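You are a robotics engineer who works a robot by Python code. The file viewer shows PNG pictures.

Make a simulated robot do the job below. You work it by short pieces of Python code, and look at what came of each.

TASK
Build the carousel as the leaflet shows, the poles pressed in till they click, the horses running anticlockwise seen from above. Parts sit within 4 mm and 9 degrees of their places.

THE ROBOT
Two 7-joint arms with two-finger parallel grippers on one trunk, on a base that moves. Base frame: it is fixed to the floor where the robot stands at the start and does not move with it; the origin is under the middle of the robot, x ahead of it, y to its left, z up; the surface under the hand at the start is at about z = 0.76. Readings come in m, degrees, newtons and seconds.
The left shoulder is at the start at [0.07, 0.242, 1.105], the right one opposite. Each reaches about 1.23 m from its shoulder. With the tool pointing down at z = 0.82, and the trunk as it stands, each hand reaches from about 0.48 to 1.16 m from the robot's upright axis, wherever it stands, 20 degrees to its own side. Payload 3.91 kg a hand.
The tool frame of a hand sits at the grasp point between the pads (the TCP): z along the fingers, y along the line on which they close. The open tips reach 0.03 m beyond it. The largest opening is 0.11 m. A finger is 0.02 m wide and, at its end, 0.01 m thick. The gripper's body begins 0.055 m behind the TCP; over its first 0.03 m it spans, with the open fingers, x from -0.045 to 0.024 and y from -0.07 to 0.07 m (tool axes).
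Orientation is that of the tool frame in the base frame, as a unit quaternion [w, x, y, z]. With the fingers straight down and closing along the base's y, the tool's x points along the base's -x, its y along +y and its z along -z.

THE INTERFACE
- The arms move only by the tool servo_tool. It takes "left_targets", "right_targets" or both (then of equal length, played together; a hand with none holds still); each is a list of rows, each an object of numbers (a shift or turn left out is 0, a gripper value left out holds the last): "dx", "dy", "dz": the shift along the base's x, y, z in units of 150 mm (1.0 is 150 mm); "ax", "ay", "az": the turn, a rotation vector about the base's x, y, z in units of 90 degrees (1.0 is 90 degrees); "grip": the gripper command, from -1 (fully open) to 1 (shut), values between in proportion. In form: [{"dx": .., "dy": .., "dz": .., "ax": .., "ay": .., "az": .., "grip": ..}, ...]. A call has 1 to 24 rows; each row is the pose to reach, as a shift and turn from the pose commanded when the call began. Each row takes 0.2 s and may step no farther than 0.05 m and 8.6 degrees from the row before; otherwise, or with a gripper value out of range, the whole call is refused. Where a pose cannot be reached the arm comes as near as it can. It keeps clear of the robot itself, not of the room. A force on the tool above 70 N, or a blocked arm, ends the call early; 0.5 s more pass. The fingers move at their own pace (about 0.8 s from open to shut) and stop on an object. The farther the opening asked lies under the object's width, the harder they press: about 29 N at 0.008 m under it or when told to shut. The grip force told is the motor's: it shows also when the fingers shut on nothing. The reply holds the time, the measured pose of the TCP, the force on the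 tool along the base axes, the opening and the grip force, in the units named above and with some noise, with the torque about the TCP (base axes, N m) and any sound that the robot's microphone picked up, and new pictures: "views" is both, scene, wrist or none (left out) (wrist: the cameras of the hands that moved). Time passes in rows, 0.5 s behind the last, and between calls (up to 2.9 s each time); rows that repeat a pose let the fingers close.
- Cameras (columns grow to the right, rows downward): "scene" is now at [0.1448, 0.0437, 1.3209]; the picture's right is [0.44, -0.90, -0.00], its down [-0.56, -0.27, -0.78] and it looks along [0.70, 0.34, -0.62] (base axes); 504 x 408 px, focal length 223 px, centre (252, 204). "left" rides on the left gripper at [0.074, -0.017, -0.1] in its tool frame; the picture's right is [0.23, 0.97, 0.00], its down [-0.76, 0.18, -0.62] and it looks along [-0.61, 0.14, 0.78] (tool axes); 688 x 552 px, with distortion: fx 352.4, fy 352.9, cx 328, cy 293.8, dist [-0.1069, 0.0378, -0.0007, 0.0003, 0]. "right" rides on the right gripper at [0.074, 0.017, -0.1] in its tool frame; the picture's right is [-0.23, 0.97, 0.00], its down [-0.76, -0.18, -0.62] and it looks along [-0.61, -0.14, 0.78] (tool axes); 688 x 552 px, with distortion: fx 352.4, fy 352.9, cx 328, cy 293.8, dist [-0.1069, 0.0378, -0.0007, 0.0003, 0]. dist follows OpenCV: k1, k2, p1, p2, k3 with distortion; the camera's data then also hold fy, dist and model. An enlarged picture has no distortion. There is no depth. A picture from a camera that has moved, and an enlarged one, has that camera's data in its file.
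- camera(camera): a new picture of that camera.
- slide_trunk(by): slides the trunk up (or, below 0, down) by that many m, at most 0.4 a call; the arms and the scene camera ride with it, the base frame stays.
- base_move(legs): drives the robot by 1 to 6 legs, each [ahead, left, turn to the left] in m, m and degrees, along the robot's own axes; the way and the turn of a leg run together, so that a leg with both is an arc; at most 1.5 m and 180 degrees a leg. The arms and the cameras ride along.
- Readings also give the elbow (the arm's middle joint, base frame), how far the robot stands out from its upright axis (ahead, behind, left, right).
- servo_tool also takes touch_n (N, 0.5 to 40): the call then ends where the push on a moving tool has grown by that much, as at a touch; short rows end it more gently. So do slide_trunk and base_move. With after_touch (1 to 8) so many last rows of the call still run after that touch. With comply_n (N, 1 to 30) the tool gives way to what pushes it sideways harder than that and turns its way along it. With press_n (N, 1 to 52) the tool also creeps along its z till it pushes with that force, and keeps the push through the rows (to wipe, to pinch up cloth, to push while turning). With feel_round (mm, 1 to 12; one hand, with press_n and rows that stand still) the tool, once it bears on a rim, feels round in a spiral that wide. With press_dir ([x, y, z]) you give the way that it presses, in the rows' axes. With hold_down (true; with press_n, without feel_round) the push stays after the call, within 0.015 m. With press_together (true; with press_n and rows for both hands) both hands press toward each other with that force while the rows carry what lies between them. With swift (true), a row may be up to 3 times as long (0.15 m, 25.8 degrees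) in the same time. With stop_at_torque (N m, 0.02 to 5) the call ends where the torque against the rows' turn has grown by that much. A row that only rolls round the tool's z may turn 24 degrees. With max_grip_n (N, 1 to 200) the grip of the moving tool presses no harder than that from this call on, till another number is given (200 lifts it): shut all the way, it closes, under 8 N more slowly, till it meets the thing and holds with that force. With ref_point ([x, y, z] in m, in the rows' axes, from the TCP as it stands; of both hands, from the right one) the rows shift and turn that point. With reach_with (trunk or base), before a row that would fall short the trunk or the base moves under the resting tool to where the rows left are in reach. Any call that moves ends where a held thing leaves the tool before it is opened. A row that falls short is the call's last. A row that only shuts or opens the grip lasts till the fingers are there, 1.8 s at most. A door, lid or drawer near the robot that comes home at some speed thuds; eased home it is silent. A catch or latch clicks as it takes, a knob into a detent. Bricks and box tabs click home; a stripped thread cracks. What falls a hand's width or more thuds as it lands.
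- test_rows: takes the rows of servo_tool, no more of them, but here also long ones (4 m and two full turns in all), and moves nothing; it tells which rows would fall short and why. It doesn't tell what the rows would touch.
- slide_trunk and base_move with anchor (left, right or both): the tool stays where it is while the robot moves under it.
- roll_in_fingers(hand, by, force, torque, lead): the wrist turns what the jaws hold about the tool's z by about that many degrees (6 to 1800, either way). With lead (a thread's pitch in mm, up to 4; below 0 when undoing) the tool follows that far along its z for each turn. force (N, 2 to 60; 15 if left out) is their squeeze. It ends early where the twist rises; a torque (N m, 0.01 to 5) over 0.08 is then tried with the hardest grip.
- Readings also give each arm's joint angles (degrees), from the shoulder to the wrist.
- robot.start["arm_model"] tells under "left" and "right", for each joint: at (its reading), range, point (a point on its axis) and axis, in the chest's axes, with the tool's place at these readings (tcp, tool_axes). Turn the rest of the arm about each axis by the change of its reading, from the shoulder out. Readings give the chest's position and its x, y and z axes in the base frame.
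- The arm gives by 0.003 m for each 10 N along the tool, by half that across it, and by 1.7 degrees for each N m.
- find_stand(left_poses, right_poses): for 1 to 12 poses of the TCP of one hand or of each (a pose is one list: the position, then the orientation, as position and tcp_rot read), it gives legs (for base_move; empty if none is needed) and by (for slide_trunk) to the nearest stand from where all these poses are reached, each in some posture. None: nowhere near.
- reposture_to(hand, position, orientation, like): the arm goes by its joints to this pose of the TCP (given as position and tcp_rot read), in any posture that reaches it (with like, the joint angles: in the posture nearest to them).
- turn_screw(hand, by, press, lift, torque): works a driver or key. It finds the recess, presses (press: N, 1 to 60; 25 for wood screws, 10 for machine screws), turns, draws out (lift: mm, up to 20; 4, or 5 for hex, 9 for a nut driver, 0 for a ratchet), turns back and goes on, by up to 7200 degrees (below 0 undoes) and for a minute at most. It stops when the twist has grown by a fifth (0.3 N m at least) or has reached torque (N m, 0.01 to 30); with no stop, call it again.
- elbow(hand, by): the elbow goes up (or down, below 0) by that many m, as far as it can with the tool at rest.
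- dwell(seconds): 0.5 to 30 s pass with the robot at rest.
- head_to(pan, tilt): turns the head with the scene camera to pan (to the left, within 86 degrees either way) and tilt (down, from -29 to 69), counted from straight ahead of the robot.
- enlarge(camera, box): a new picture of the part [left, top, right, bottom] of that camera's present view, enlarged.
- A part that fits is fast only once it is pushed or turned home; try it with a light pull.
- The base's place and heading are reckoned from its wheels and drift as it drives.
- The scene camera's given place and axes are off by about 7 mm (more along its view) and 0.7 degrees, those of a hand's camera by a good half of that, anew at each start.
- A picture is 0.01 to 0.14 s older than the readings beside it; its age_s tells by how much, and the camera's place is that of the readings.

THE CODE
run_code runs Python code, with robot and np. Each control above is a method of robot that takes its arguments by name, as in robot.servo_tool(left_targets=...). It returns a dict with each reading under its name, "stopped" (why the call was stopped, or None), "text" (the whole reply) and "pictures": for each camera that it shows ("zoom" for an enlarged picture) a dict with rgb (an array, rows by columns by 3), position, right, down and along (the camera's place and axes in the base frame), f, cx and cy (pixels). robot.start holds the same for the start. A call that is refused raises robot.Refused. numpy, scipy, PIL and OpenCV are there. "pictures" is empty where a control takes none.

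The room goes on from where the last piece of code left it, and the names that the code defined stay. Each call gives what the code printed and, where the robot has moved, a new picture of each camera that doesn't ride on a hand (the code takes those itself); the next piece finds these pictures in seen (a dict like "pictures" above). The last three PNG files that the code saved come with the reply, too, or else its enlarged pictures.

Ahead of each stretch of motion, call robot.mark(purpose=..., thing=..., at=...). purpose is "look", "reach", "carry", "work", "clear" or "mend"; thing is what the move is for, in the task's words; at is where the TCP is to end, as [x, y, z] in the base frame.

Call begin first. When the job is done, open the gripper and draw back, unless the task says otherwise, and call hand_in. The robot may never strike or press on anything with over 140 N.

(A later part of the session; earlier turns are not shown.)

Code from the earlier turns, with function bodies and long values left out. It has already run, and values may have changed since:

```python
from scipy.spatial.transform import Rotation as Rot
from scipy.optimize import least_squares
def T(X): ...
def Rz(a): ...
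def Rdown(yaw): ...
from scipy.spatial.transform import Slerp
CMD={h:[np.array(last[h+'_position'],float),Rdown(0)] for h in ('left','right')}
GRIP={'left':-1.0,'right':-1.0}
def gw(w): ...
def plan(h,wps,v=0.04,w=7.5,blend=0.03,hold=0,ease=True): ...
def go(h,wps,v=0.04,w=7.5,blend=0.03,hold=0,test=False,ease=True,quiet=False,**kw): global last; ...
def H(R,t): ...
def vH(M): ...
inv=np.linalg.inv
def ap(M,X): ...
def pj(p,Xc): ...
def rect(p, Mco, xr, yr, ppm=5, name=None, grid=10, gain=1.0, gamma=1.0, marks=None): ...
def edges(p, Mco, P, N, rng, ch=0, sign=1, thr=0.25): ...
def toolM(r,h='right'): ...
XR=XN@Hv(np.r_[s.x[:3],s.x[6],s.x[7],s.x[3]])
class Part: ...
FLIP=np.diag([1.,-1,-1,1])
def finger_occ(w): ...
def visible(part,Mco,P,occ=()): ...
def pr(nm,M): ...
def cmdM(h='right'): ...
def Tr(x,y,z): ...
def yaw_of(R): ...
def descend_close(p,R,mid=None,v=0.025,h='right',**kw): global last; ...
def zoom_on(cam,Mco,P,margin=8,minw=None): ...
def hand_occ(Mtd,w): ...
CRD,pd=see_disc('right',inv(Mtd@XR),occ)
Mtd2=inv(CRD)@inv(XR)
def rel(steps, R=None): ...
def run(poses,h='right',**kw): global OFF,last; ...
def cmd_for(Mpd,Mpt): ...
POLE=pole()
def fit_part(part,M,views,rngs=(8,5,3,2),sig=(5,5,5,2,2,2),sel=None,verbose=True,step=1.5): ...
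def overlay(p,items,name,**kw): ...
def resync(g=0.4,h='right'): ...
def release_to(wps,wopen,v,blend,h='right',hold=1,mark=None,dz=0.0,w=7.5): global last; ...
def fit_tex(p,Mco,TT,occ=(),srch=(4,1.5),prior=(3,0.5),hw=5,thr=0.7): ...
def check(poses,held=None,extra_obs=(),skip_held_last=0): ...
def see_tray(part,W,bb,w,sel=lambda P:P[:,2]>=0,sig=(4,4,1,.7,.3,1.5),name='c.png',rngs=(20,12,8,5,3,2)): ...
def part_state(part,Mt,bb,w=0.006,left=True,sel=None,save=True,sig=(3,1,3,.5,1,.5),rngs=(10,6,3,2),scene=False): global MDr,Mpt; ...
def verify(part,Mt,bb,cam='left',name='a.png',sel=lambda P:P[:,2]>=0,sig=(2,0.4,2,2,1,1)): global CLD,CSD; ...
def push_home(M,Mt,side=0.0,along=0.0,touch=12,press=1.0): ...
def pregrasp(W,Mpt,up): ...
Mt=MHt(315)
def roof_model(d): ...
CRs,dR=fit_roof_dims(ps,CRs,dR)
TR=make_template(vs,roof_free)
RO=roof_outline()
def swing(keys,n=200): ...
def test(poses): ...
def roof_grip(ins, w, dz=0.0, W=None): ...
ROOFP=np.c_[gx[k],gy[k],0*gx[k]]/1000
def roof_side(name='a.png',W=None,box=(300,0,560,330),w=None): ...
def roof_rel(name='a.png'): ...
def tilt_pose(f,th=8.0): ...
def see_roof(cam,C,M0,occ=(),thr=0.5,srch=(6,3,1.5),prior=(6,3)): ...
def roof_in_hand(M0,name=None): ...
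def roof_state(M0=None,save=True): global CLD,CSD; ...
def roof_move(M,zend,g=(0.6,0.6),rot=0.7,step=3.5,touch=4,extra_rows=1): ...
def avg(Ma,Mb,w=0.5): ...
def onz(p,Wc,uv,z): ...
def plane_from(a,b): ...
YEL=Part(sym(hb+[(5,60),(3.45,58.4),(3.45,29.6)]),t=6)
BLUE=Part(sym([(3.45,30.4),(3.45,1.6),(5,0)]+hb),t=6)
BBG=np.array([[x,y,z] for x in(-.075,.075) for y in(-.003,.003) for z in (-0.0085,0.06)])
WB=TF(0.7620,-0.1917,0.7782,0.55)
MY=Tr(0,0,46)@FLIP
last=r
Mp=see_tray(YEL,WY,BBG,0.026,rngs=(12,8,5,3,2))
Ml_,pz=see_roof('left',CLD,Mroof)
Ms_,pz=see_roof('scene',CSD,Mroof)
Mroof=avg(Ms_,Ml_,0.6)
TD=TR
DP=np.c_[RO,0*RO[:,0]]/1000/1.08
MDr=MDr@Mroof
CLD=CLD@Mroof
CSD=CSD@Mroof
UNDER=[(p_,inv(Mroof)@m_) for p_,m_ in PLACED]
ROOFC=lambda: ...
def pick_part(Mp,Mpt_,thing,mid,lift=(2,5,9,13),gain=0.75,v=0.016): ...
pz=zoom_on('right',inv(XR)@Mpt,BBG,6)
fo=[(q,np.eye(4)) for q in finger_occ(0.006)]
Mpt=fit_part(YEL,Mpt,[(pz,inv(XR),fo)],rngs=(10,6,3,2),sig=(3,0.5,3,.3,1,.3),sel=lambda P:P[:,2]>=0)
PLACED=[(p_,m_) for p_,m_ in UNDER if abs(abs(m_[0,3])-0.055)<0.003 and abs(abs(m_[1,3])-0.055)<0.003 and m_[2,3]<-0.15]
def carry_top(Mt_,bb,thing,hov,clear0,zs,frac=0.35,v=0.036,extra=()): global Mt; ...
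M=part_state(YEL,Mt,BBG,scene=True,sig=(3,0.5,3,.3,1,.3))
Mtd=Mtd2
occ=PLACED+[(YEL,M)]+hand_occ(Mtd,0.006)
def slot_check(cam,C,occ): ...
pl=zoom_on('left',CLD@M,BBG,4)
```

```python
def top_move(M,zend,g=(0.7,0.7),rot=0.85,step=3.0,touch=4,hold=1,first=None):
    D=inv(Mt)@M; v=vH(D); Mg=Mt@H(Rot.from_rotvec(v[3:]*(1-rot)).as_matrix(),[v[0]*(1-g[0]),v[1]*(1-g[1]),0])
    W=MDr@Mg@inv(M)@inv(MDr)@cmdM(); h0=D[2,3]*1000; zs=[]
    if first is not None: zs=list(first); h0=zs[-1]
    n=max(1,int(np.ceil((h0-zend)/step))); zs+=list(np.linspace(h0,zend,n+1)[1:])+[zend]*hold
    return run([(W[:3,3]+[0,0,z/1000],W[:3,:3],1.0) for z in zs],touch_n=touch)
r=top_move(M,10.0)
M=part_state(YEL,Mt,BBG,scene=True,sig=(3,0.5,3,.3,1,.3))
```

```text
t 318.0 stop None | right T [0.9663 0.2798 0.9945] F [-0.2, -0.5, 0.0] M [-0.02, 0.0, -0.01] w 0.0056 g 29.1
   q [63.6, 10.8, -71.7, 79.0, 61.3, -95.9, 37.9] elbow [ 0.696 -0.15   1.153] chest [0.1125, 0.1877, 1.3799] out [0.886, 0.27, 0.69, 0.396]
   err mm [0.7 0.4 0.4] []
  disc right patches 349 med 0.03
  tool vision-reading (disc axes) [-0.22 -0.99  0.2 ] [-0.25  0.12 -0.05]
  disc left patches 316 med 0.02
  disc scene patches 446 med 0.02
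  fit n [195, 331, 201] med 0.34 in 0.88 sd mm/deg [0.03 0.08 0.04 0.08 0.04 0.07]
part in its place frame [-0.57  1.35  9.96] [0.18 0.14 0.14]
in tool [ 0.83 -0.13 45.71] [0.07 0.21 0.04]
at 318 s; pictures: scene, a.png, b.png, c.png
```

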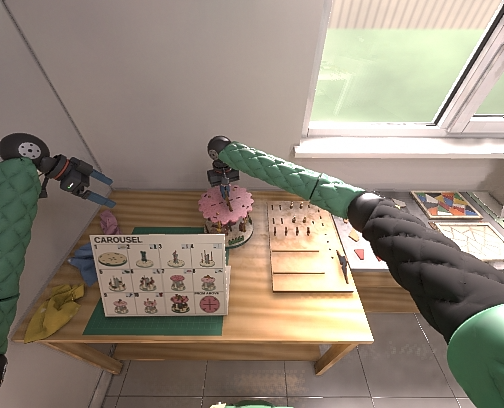

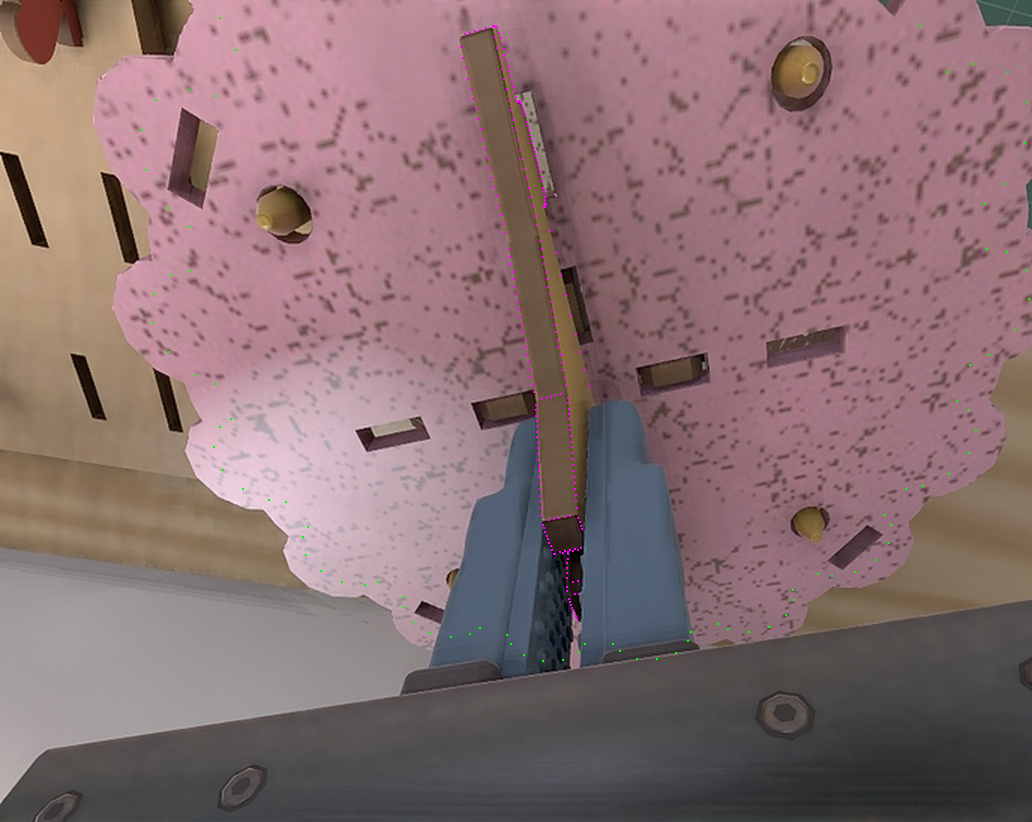

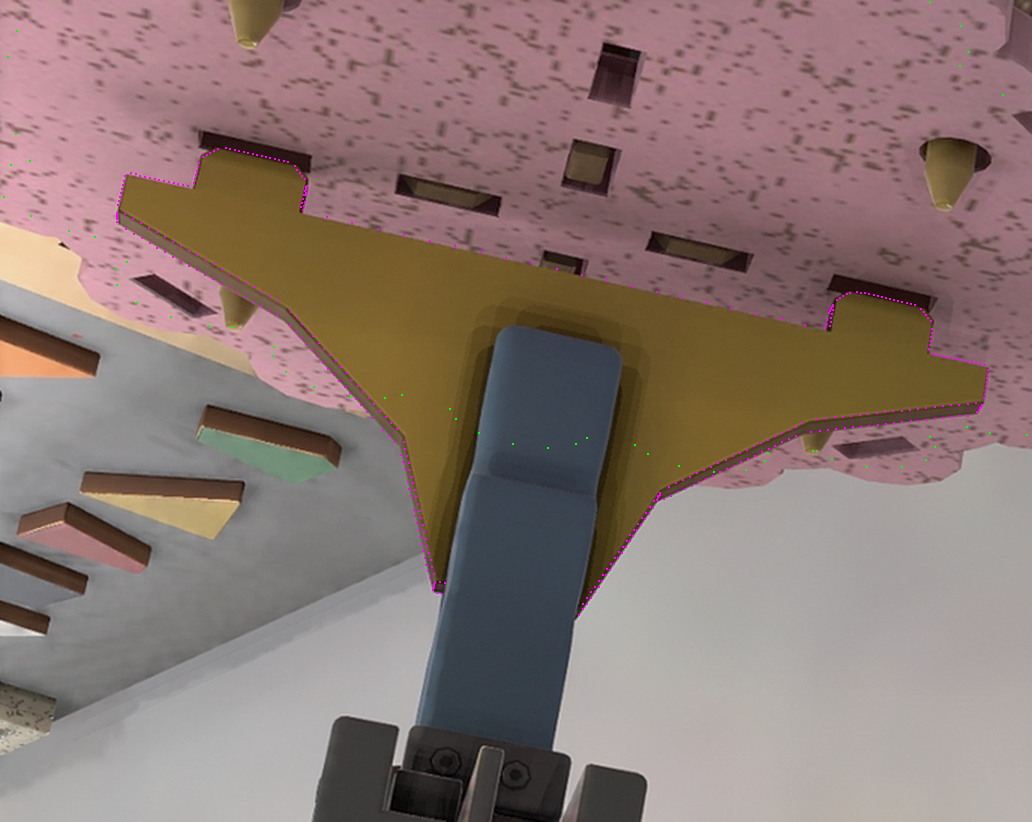

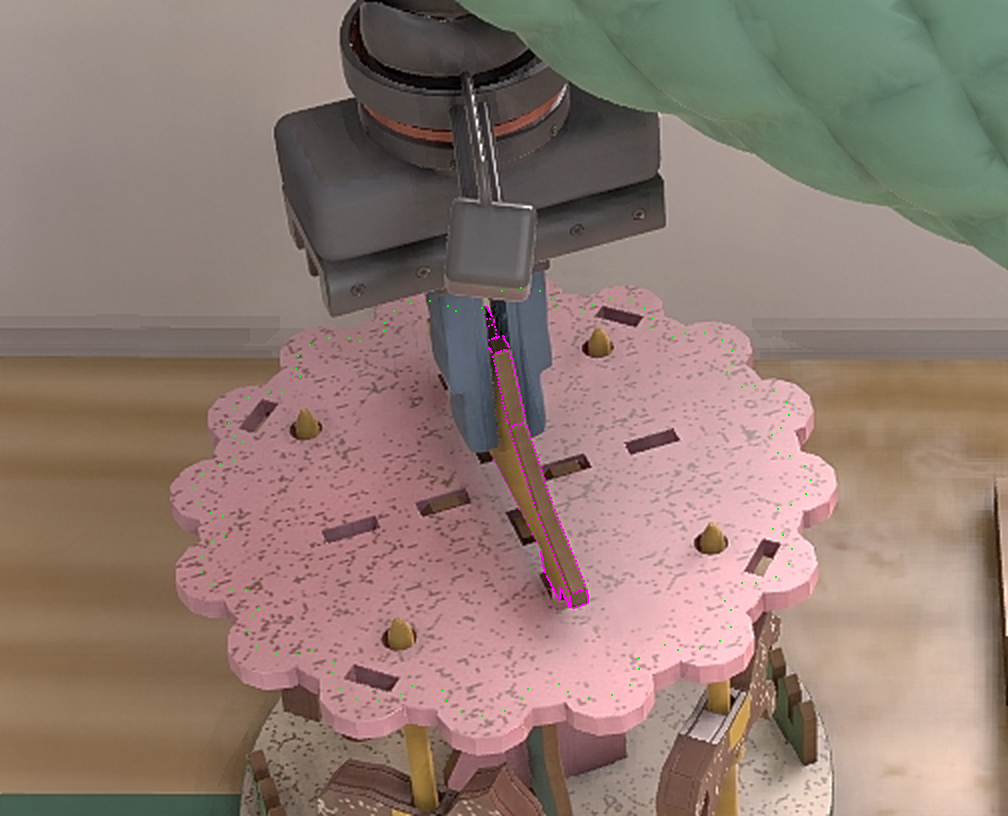

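```python
robot.mark(purpose='work',thing='yellow gable',at=(CMD['right'][0]-[0,0,0.010]).tolist())
r=run(rel([tuple(Mt[:3,:3]@[0.4,y,0]) for y in (-0.3,-0.5,-0.7,-0.9,-1.1,-1.3,-1.5,-1.5,-1.5,-1.5)]),press_n=3)
Mpt0=Mpt.copy(); M=part_state(YEL,Mt,BBG,scene=True,sig=(3,0.5,3,.3,1,.3),sel=lambda P:P[:,2]>=0)
```

```text
t 320.2 stop None | right T [0.9659 0.2808 0.9927] F [0.5, 0.1, 2.4] M [-0.08, 0.12, -0.02] w 0.0056 g 28.7
   q [63.6, 10.6, -71.7, 78.7, 61.3, -96.0, 37.9] elbow [ 0.694 -0.149  1.151] chest [0.1122, 0.1876, 1.3799] out [0.886, 0.27, 0.69, 0.394]
   err mm [1.3 0.4 0. ] []
  disc right patches 350 med 0.03
  tool vision-reading (disc axes) [-0.44 -0.76  0.12] [ 0.11  0.19 -0.02]
  disc left patches 306 med 0.02
  disc scene patches 440 med 0.02
  fit n [178, 280, 182] med 0.34 in 0.88 sd mm/deg [0.03 0.08 0.04 0.09 0.04 0.08]
part in its place frame [0.14 0.29 8.12] [ 0.02 -0.38  0.18]
in tool [ 0.85 -0.12 45.74] [0.05 0.22 0.01]
at 320 s; pictures: scene, a.png, b.png, c.png
```

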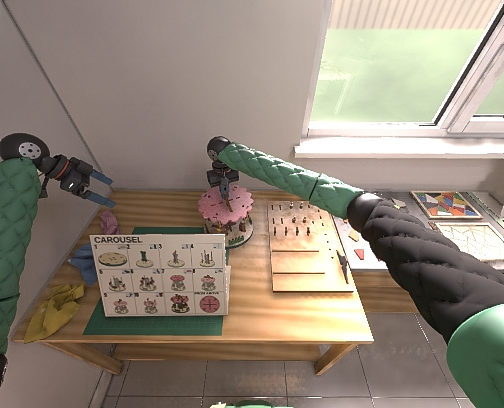

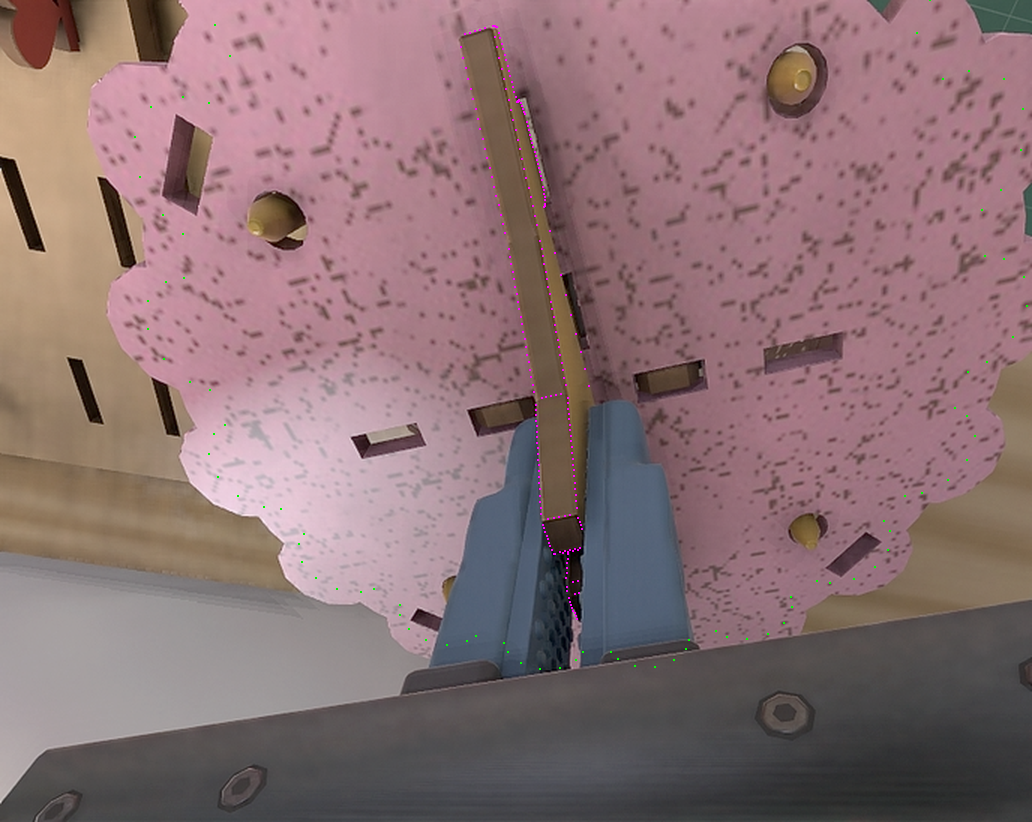

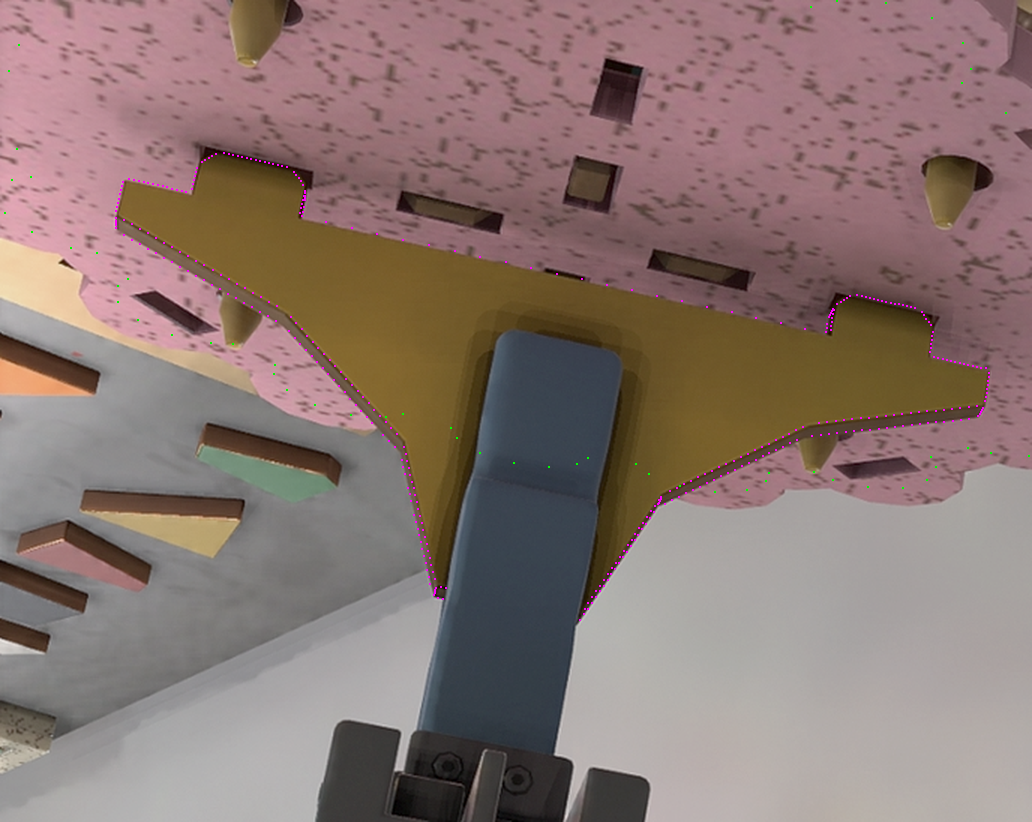

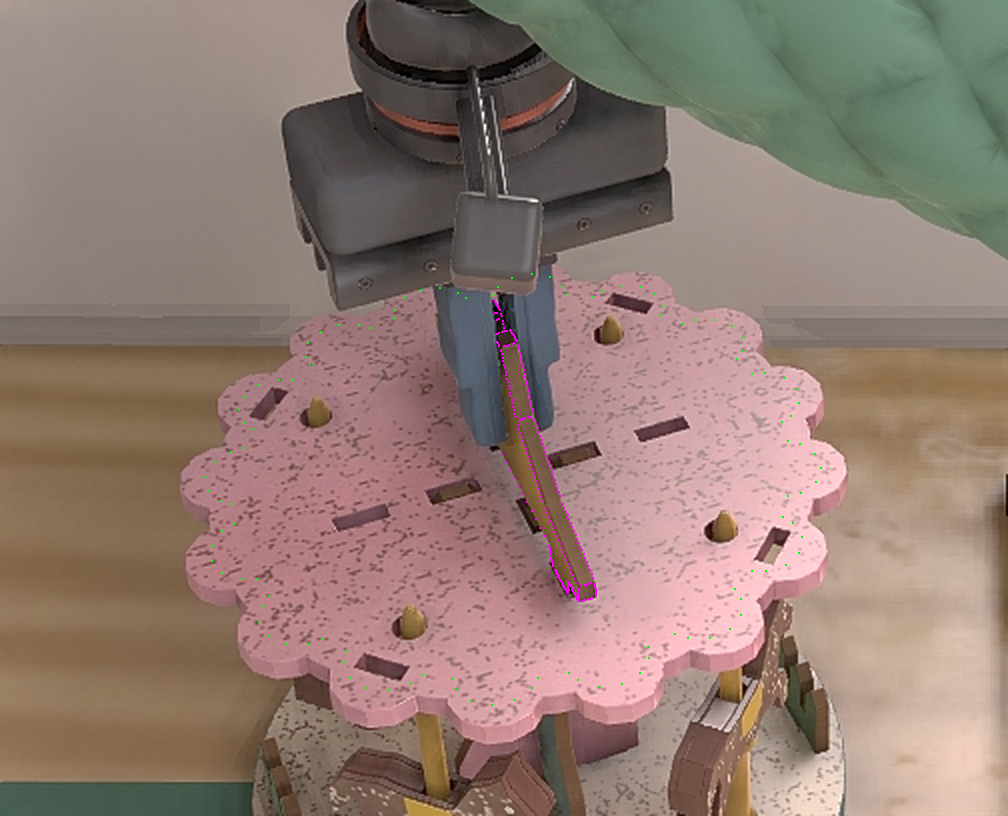

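```python
Rn=Rz(-0.2)@CMD['right'][1]
r=run(rel([tuple(Mt[:3,:3]@[0,y,0]) for y in (-0.2,-0.4,-0.6,-0.7,-0.7,-0.7,-0.7,-0.7)],Rn),press_n=3)
M=part_state(YEL,Mt,BBG,scene=True,sig=(3,0.5,3,.3,1,.3),sel=lambda P:P[:,2]>=0)
```

```text
t 322.2 stop None | right T [0.9668 0.2807 0.9915] F [0.2, -0.2, -0.3] M [-0.05, 0.0, -0.02] w 0.0056 g 29.2
   q [63.4, 10.6, -71.8, 78.9, 61.1, -95.8, 38.0] elbow [ 0.696 -0.149  1.15 ] chest [0.1125, 0.1877, 1.3799] out [0.885, 0.27, 0.69, 0.394]
   err mm [ 2.6 -0.1  0. ] []
  disc right patches 350 med 0.03
  tool vision-reading (disc axes) [-1.48  0.29 -0.31] [-0.07 -0.06 -0.24]
  disc left patches 306 med 0.02
  disc scene patches 435 med 0.02
  fit n [178, 280, 182] med 0.35 in 0.86 sd mm/deg [0.03 0.08 0.04 0.08 0.04 0.07]
part in its place frame [ 0.16 -0.01  6.48] [ 0.17  0.13 -0.02]
in tool [ 0.83 -0.12 45.77] [ 0.06  0.22 -0.01]
at 322 s; pictures: scene, a.png, b.png, c.png
```

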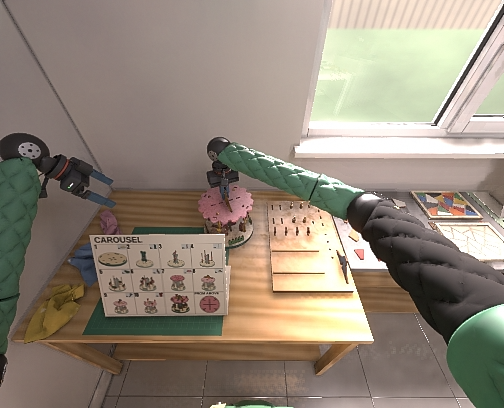

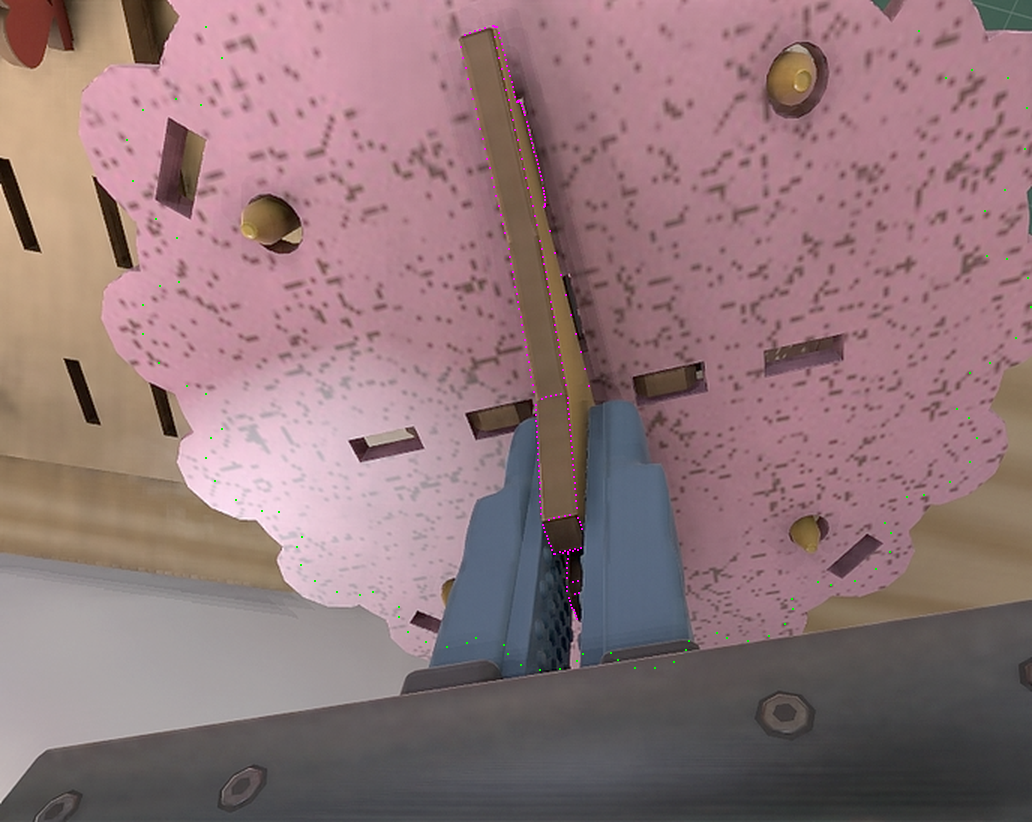

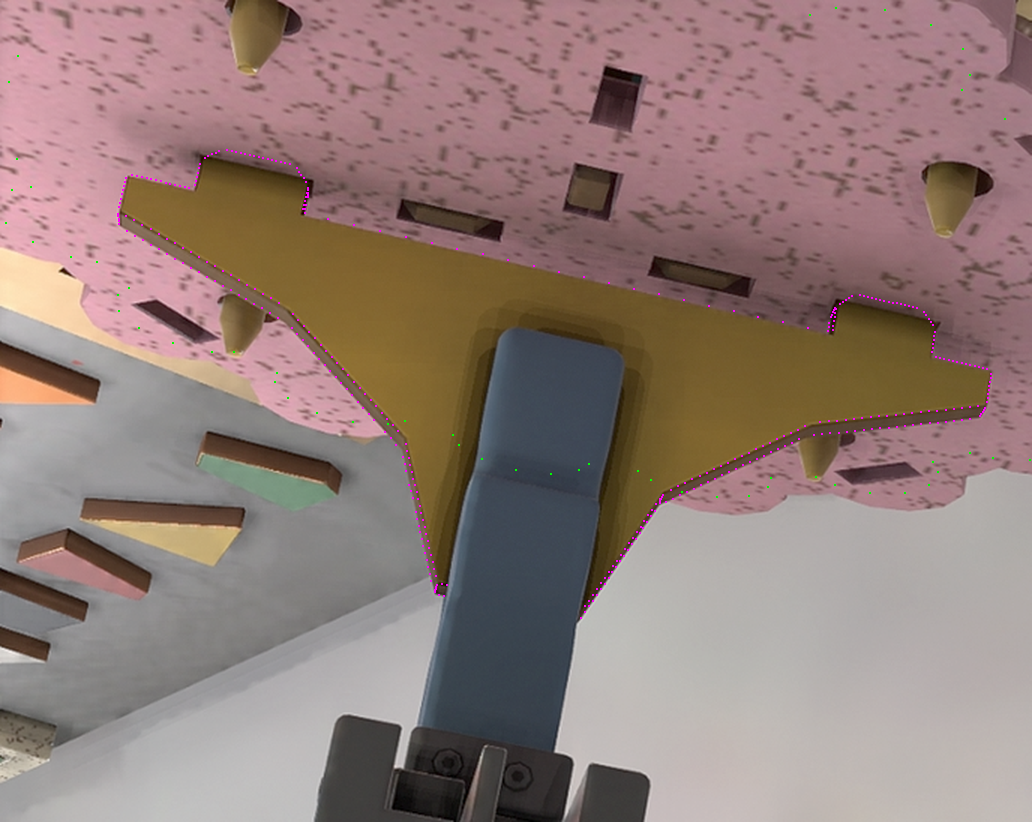

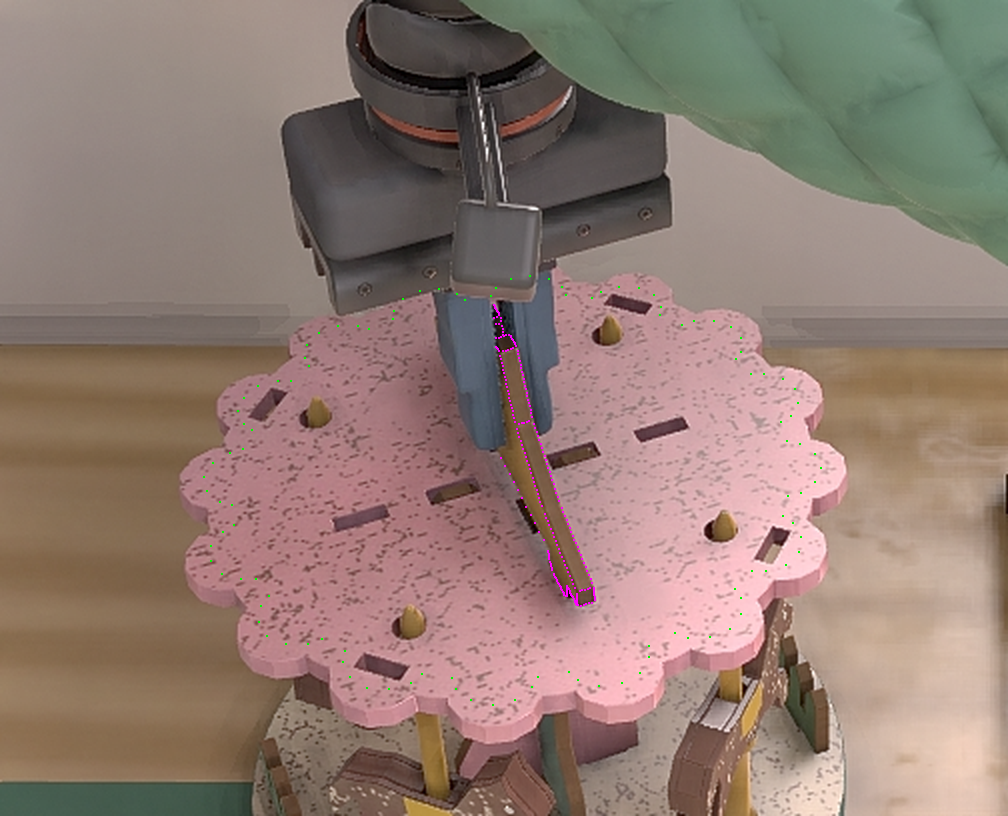

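```python
r=push_home(M,Mt,touch=7,press=0.8)
M=part_state(YEL,Mt,BBG,scene=True,sig=(3,0.5,3,.3,1,.3),sel=lambda P:P[:,2]>=0)
```

```text
t 323.4 stop None | right T [0.9649 0.2811 0.9845] F [0.7, -1.3, 0.1] M [-0.08, -0.04, -0.05] w 0.0056 g 29.1
   q [63.1, 10.5, -71.9, 78.6, 60.8, -95.5, 37.8] elbow [ 0.694 -0.149  1.149] chest [0.1123, 0.1877, 1.3799] out [0.885, 0.27, 0.69, 0.393]
   err mm [ 0.7 -0.1  0.3] []
  disc right patches 337 med 0.03
  tool vision-reading (disc axes) [ 0.64 -0.78  0.31] [-0.17  0.09 -0.23]
  disc left patches 312 med 0.02
  disc scene patches 426 med 0.02
  fit n [178, 281, 183] med 0.38 in 0.85 sd mm/deg [0.03 0.09 0.04 0.09 0.05 0.08]
part in its place frame [ 0.13 -0.13 -0.03] [ 0.18 -0.04 -0.12]
in tool [ 0.87 -0.14 45.81] [0.08 0.27 0.02]
at 323 s; pictures: scene, a.png, b.png, c.png
```

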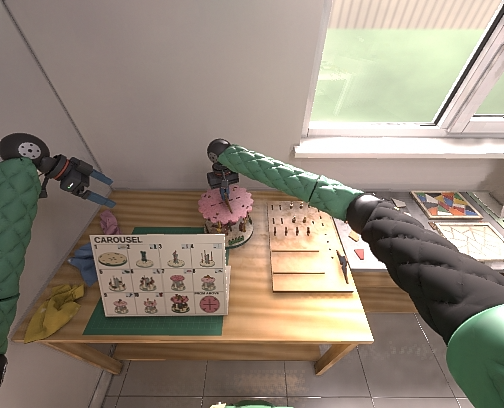

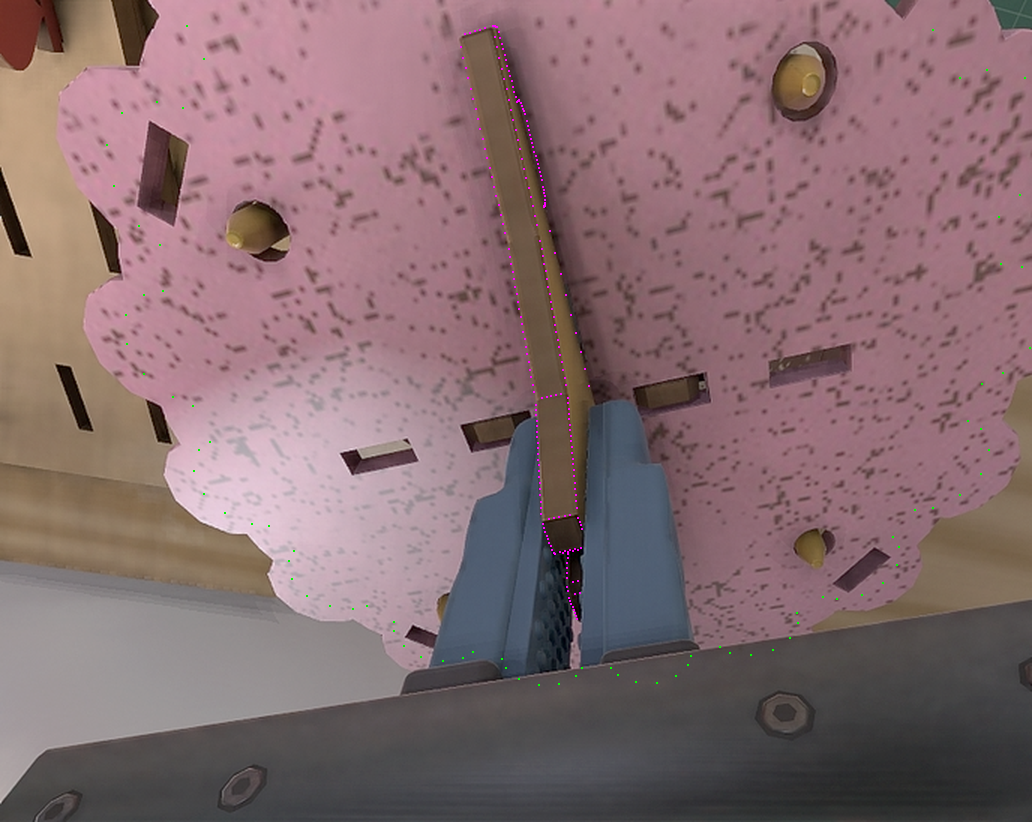

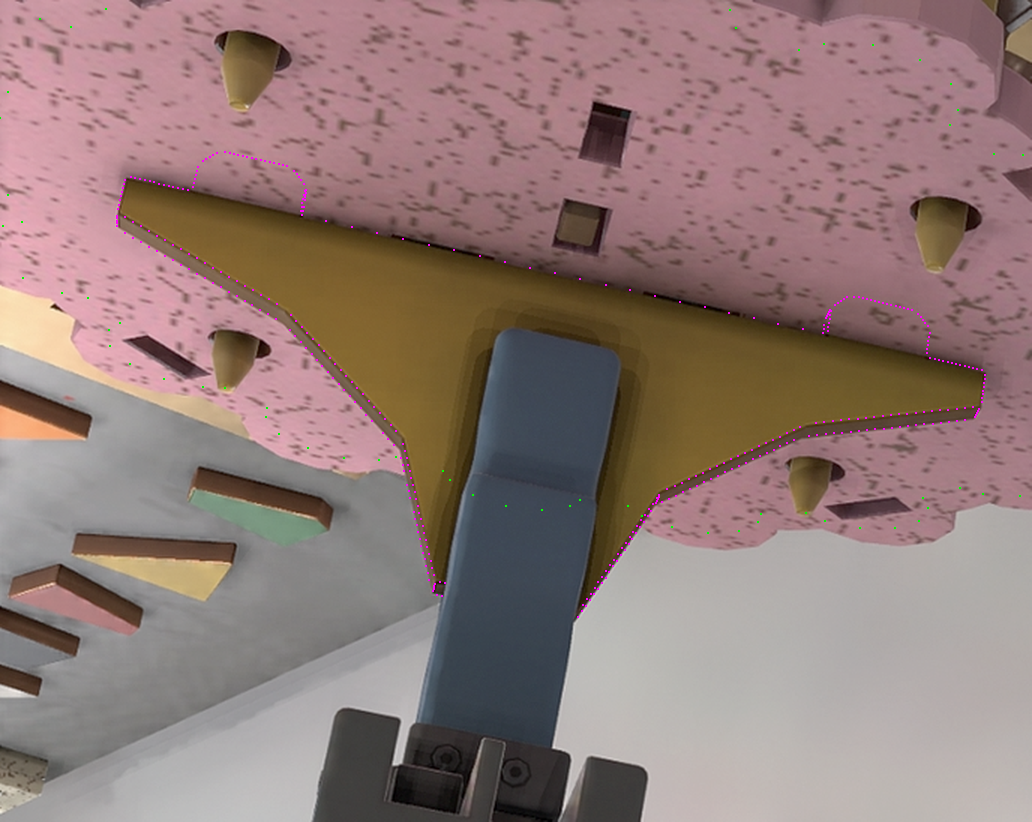

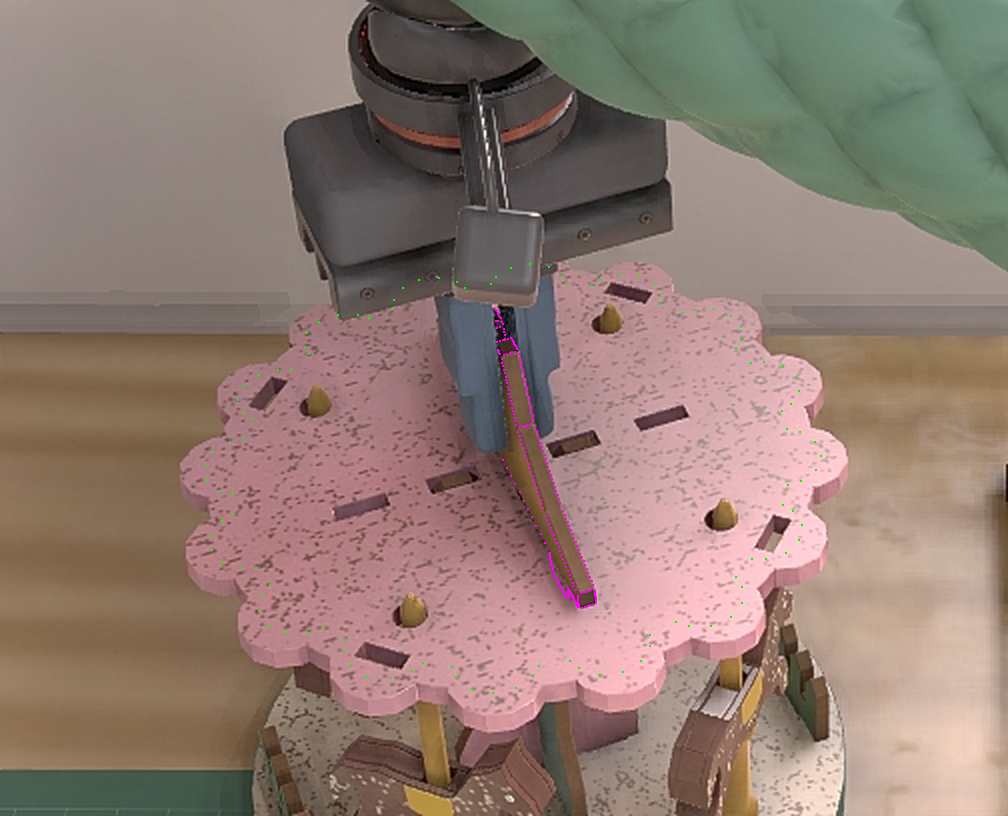

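```python
MtY=Mt.copy()
MB=Tr(16.5,0,44)@FLIP
def leave_top_to(pg,Rg,wopen,wnext,thing_done,thing,rise,zs,frac=0.7,up=0.04,extra=()):
    p0,R0_=CMD['right']; p0=p0.copy(); d=pg-p0; d[2]=0
    Rm=Slerp([0,1],Rot.from_matrix([R0_,Rg]))(frac).as_matrix()
    wps=[(p0+[0,0,rise],None,wopen),(np.r_[(p0+0.06*d)[:2],zs],None,wopen),(np.r_[(p0+0.7*d)[:2],zs-0.01],Rm,wnext),(pg+[0,0,up],Rg,wnext),(pg,Rg,wnext)]
    kw=dict(v=[0.02,0.035,0.045,0.04,0.022],blend=[0,0.015,0.06,0.02])
    g=GRIP['right']; GRIP['right']=gw(wopen); ps=plan('right',wps,**kw)
    sv=[CMD['right'][0].copy(),CMD['right'][1].copy()]; k=next(i for i,x in enumerate(ps) if x[0][2]>=p0[2]+rise-1e-4); CMD['right']=list(ps[k][:2])
    PLACED.append((PART,Mt.copy())); b=check(ps[k+1:],extra_obs=[ROOFC()]+list(extra)); PLACED.pop(); CMD['right']=sv
    t=go('right',wps,test=True); GRIP['right']=g
    assert 'every row' in t and all(v[0]>6 for v in b.values())
    robot.mark(purpose='clear',thing=thing_done,at=np.r_[p0[:2],zs].tolist())
    release_to(wps,wopen,kw['v'],kw['blend'],mark=dict(purpose='reach',thing=thing,at=pg.tolist()))
    PLACED.append((PART,Mt.copy()))
PART=YEL
pg,Rg=pregrasp(WB,MB,0.052); print(T(pg))
leave_top_to(pg,Rg,0.024,0.026,'yellow gable','blue gable',0.05,1.055)
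Mv=verify(YEL,MtY,BBG,'left',sig=(2,0.4,2,2,1,1))
Mp=see_tray(BLUE,WB,BBG,0.026,rngs=(12,8,5,3,2))
```

```text
[ 0.7785 -0.1915  0.8742]
  clearance mm (row): {'finger': (np.float64(11.8), 0), 'body': (np.float64(96.1), 0), 'back': (np.float64(111.4), 0), 'flange': (np.float64(148.1), 0), 'wrist': (np.float64(183.2), 0), 'cam': (np.float64(141.2), 0)}
17 rows: every row is in reach
opened 0.024 [-0.8, 0.6, -0.3] None []
t 329.0 stop None | right T [ 0.7775 -0.1918  0.8736] F [0.5, -0.7, -1.0] M [-0.02, -0.01, -0.03] w 0.0257 g 0.1
   q [40.2, 59.2, -63.7, 110.8, 61.0, -81.8, 47.6] elbow [ 0.416 -0.535  1.157] chest [0.1117, 0.1842, 1.3802] out [0.745, 0.27, 0.686, 0.784]
   err mm [-0.9 -0.5 -0.6] deg [-0.25  0.2  -0.03]
   >> ["right joints allow a turn about the tool's z of: [130.0, -220.0]"]
  disc left patches 313 med 0.02
  fit n [393] med 0.4 in 0.94 sd mm/deg [0.04 0.18 0.09 0.23 0.06 0.16]
placed [ 0.09  0.09 -0.06] [1.03 0.03 0.2 ]
  fit n [347] med 0.14 in 0.96 sd mm/deg [0.21 0.06 0.38 0.06 0.11 0.04]
in tool [16.16  1.15 95.95] [-0.35 -0.23 -0.05]
in table [ 760.92 -191.18  777.72] [0.14 0.02 0.56]
at 329 s; pictures: scene, a.png, c.png
```

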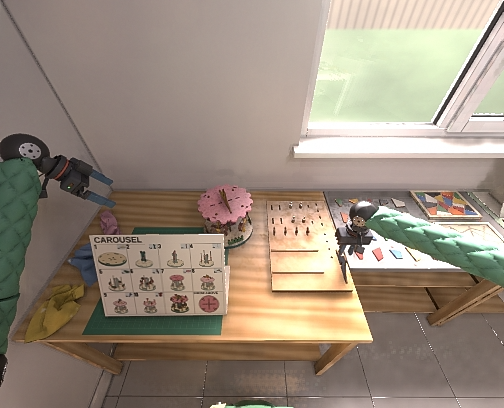

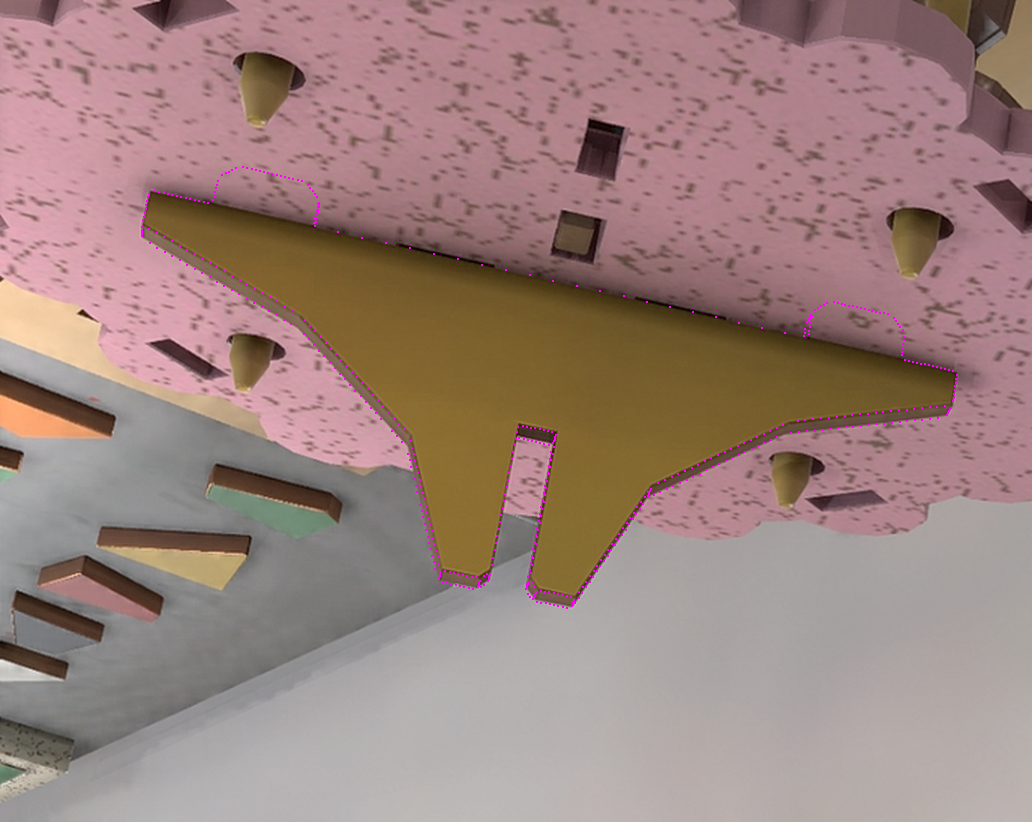

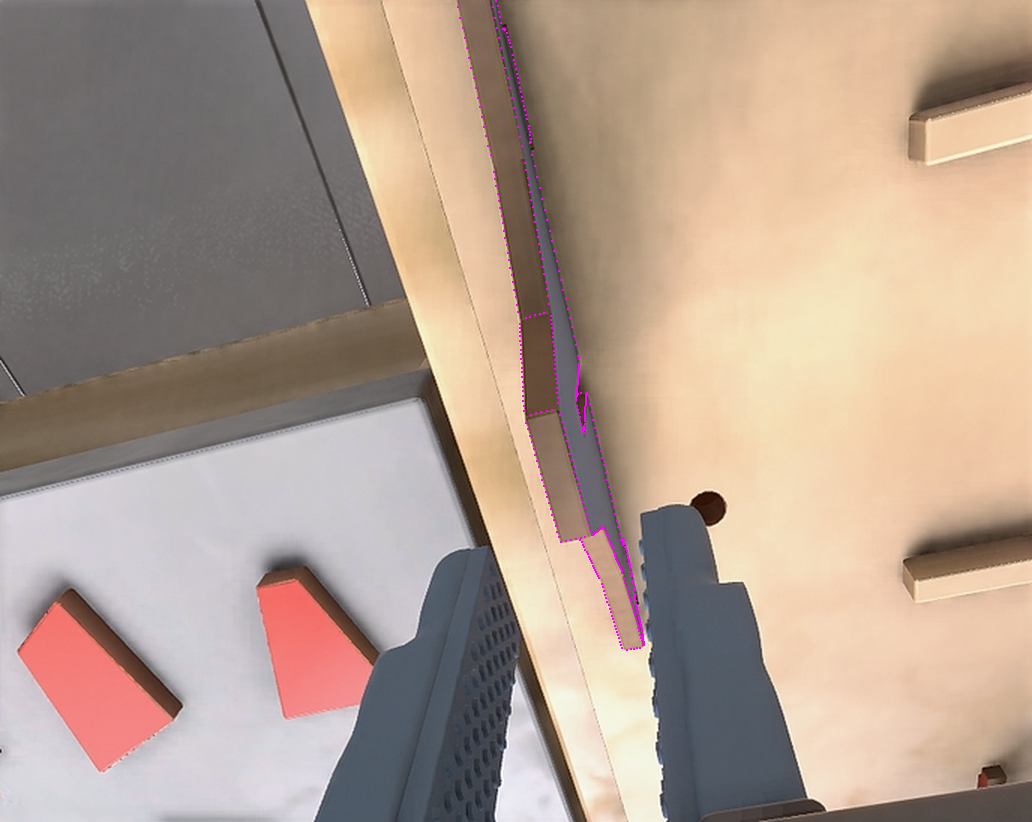

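```python
Mpt=MB.copy(); r=pick_part(Mp,Mpt,'blue gable',0.042)
pz=zoom_on('right',inv(XR)@Mpt,BBG,6); fo=[(q,np.eye(4)) for q in finger_occ(0.006)]
Mpt=fit_part(BLUE,Mpt,[(pz,inv(XR),fo)],rngs=(10,6,3,2),sig=(3,0.5,3,.3,1,.3),sel=lambda P:P[:,2]>=0); pr('in tool',Mpt@FLIP); overlay(pz,[(BLUE,inv(XR)@Mpt)],'d.png',scale=1.5)
D=vH(inv(MB)@Mpt)
if r['stopped'] is None and abs(D[2])<0.003 and abs(np.degrees(D[4]))<2:
    PART=BLUE
    carry_top(H(Rz(90),[0,0,0]),BBG,'blue gable',65,0.05,1.075,frac=0.45,v=0.038)
    M=part_state(BLUE,Mt,BBG,scene=True,sig=(3,0.5,3,.3,1,.3))
```

```text
t 330.9 stop None | right T [ 0.7771 -0.1896  0.823 ] F [0.2, -0.5, -0.2] M [0.0, 0.0, -0.01] w 0.0055 g 29.0
   q [37.7, 57.2, -64.8, 107.0, 58.3, -78.5, 46.5] elbow [ 0.42  -0.524  1.139] chest [0.1117, 0.1844, 1.3802] out [0.745, 0.27, 0.687, 0.773]
   err mm [-1.4  0.9  1.1] ["right joints allow a turn about the tool's z of: [190.0, -220.0]"]
t 332.1 stop None | right T [ 0.7788 -0.1898  0.835 ] F [-0.7, 0.1, -0.1] M [0.0, 0.07, -0.03] w 0.0056 g 29.0
   q [38.1, 57.7, -64.4, 108.0, 58.9, -79.4, 46.7] elbow [ 0.413 -0.523  1.142] chest [0.1117, 0.1843, 1.3802] out [0.745, 0.27, 0.687, 0.776]
   err mm [0.3 1.1 0.1] []
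  fit n [209] med 0.27 in 0.96 sd mm/deg [0.38 0.11 0.73 0.09 0.27 0.07]
in tool [17.14  0.33 52.53] [ 0.24 -0.38  0.08]
at 332 s; pictures: scene, d.png
```

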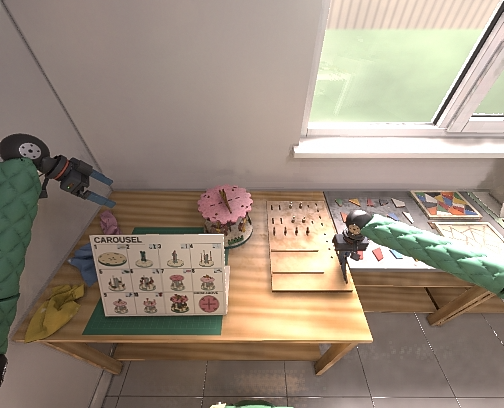

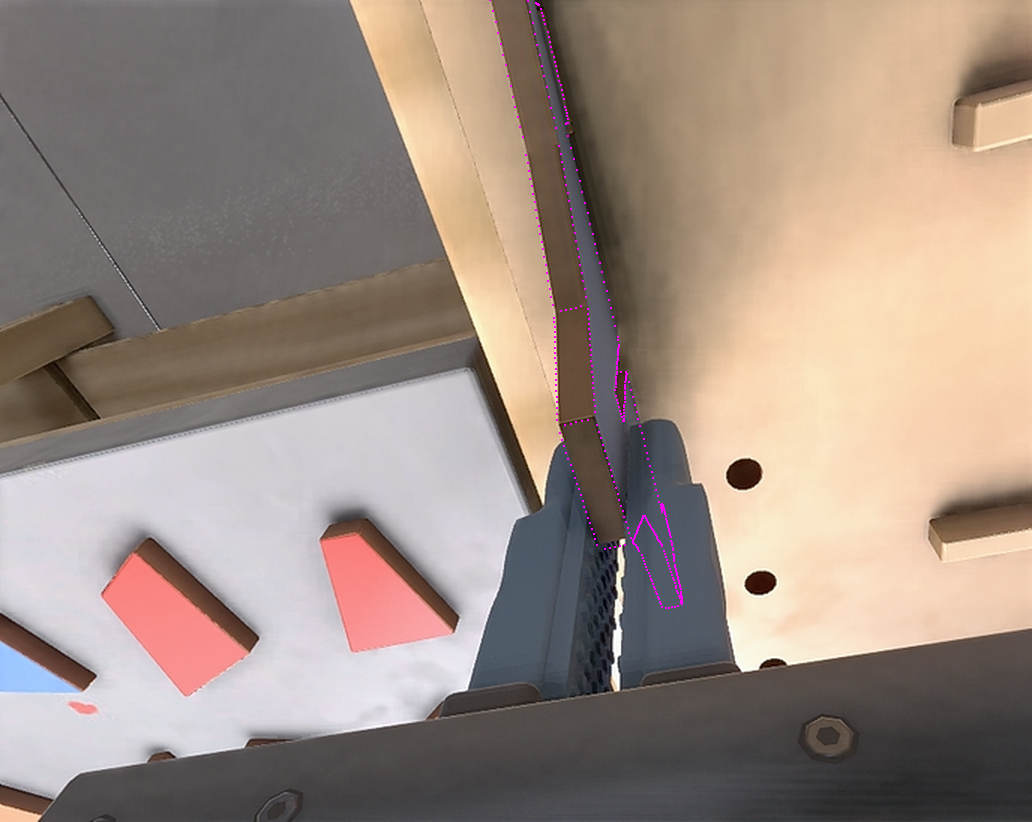

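```python
def in_hand2(part,M0,bb,name='a.png'):
    Cs=CSD@inv(MDr)@toolM(last); fo=[(q,np.eye(4)) for q in finger_occ(0.006)]
    pz=zoom_on('right',inv(XR)@M0,bb,6); Mh=fit_part(part,M0,[(pz,inv(XR),fo)],rngs=(10,6,3,2),sig=(3,0.5,3,.3,1,.3),sel=lambda P:P[:,2]>=0); pr('in tool',Mh@FLIP)
    pz2=zoom_on('scene',Cs@Mh,bb,4); overlay(pz2,[(part,Cs@Mh)],name,scale=2.5); return Mh
Mpt=in_hand2(BLUE,Mpt,BBG)
print(last['text'])
```

```text
fit n [214] med 0.12 in 0.98 sd mm/deg [0.3  0.09 0.53 0.09 0.25 0.07]
in tool [16.37  0.04 54.99] [ 0.17 -0.48 -0.01]
clock: 332.1
left_position: [0.6646, 0.7811, 1.1354]
left_tcp_rot: [0.257, 0.404, 0.87, -0.12]
left_contact_force: [0.6, -1.7, -0.4]
left_moment: [0.0, -0.02, -0.02]
left_width: 0.1101
left_grasp_force: 0.0
left_joint angles: [16.1, 40.5, 10.2, 112.7, 73.7, -105.9, -39.8]
left_elbow: [0.1902, 0.8115, 1.0016]
right_position: [0.8012, -0.0237, 0.835]
right_tcp_rot: [-0.002, -0.108, 0.994, -0.004]
right_contact_force: [-0.7, 0.1, -0.1]
right_moment: [0.0, 0.07, -0.03]
right_width: 0.0056
right_grasp_force: 29.0
right_joint angles: [38.1, 57.7, -64.4, 108.0, 58.9, -79.4, 46.7]
right_elbow: [0.5131, -0.4253, 1.1421]
right joints allow a turn about the tool's z of: [190.0, -220.0]
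trunk travel left (down, up): [-0.826, 0.114]
robot x, y, heading: [0.1006, 0.1801, 12.2]
stands out: [0.745, 0.27, 0.687, 0.776]
chest position: [0.1117, 0.1843, 1.3802]
chest axes: [[0.9776, 0.2104, -0.0071], [-0.2104, 0.9776, -0.0002], [0.0069, 0.0017, 1.0]]
head pan, tilt: [-0.1, 44.0]
at 332 s; pictures: a.png
```

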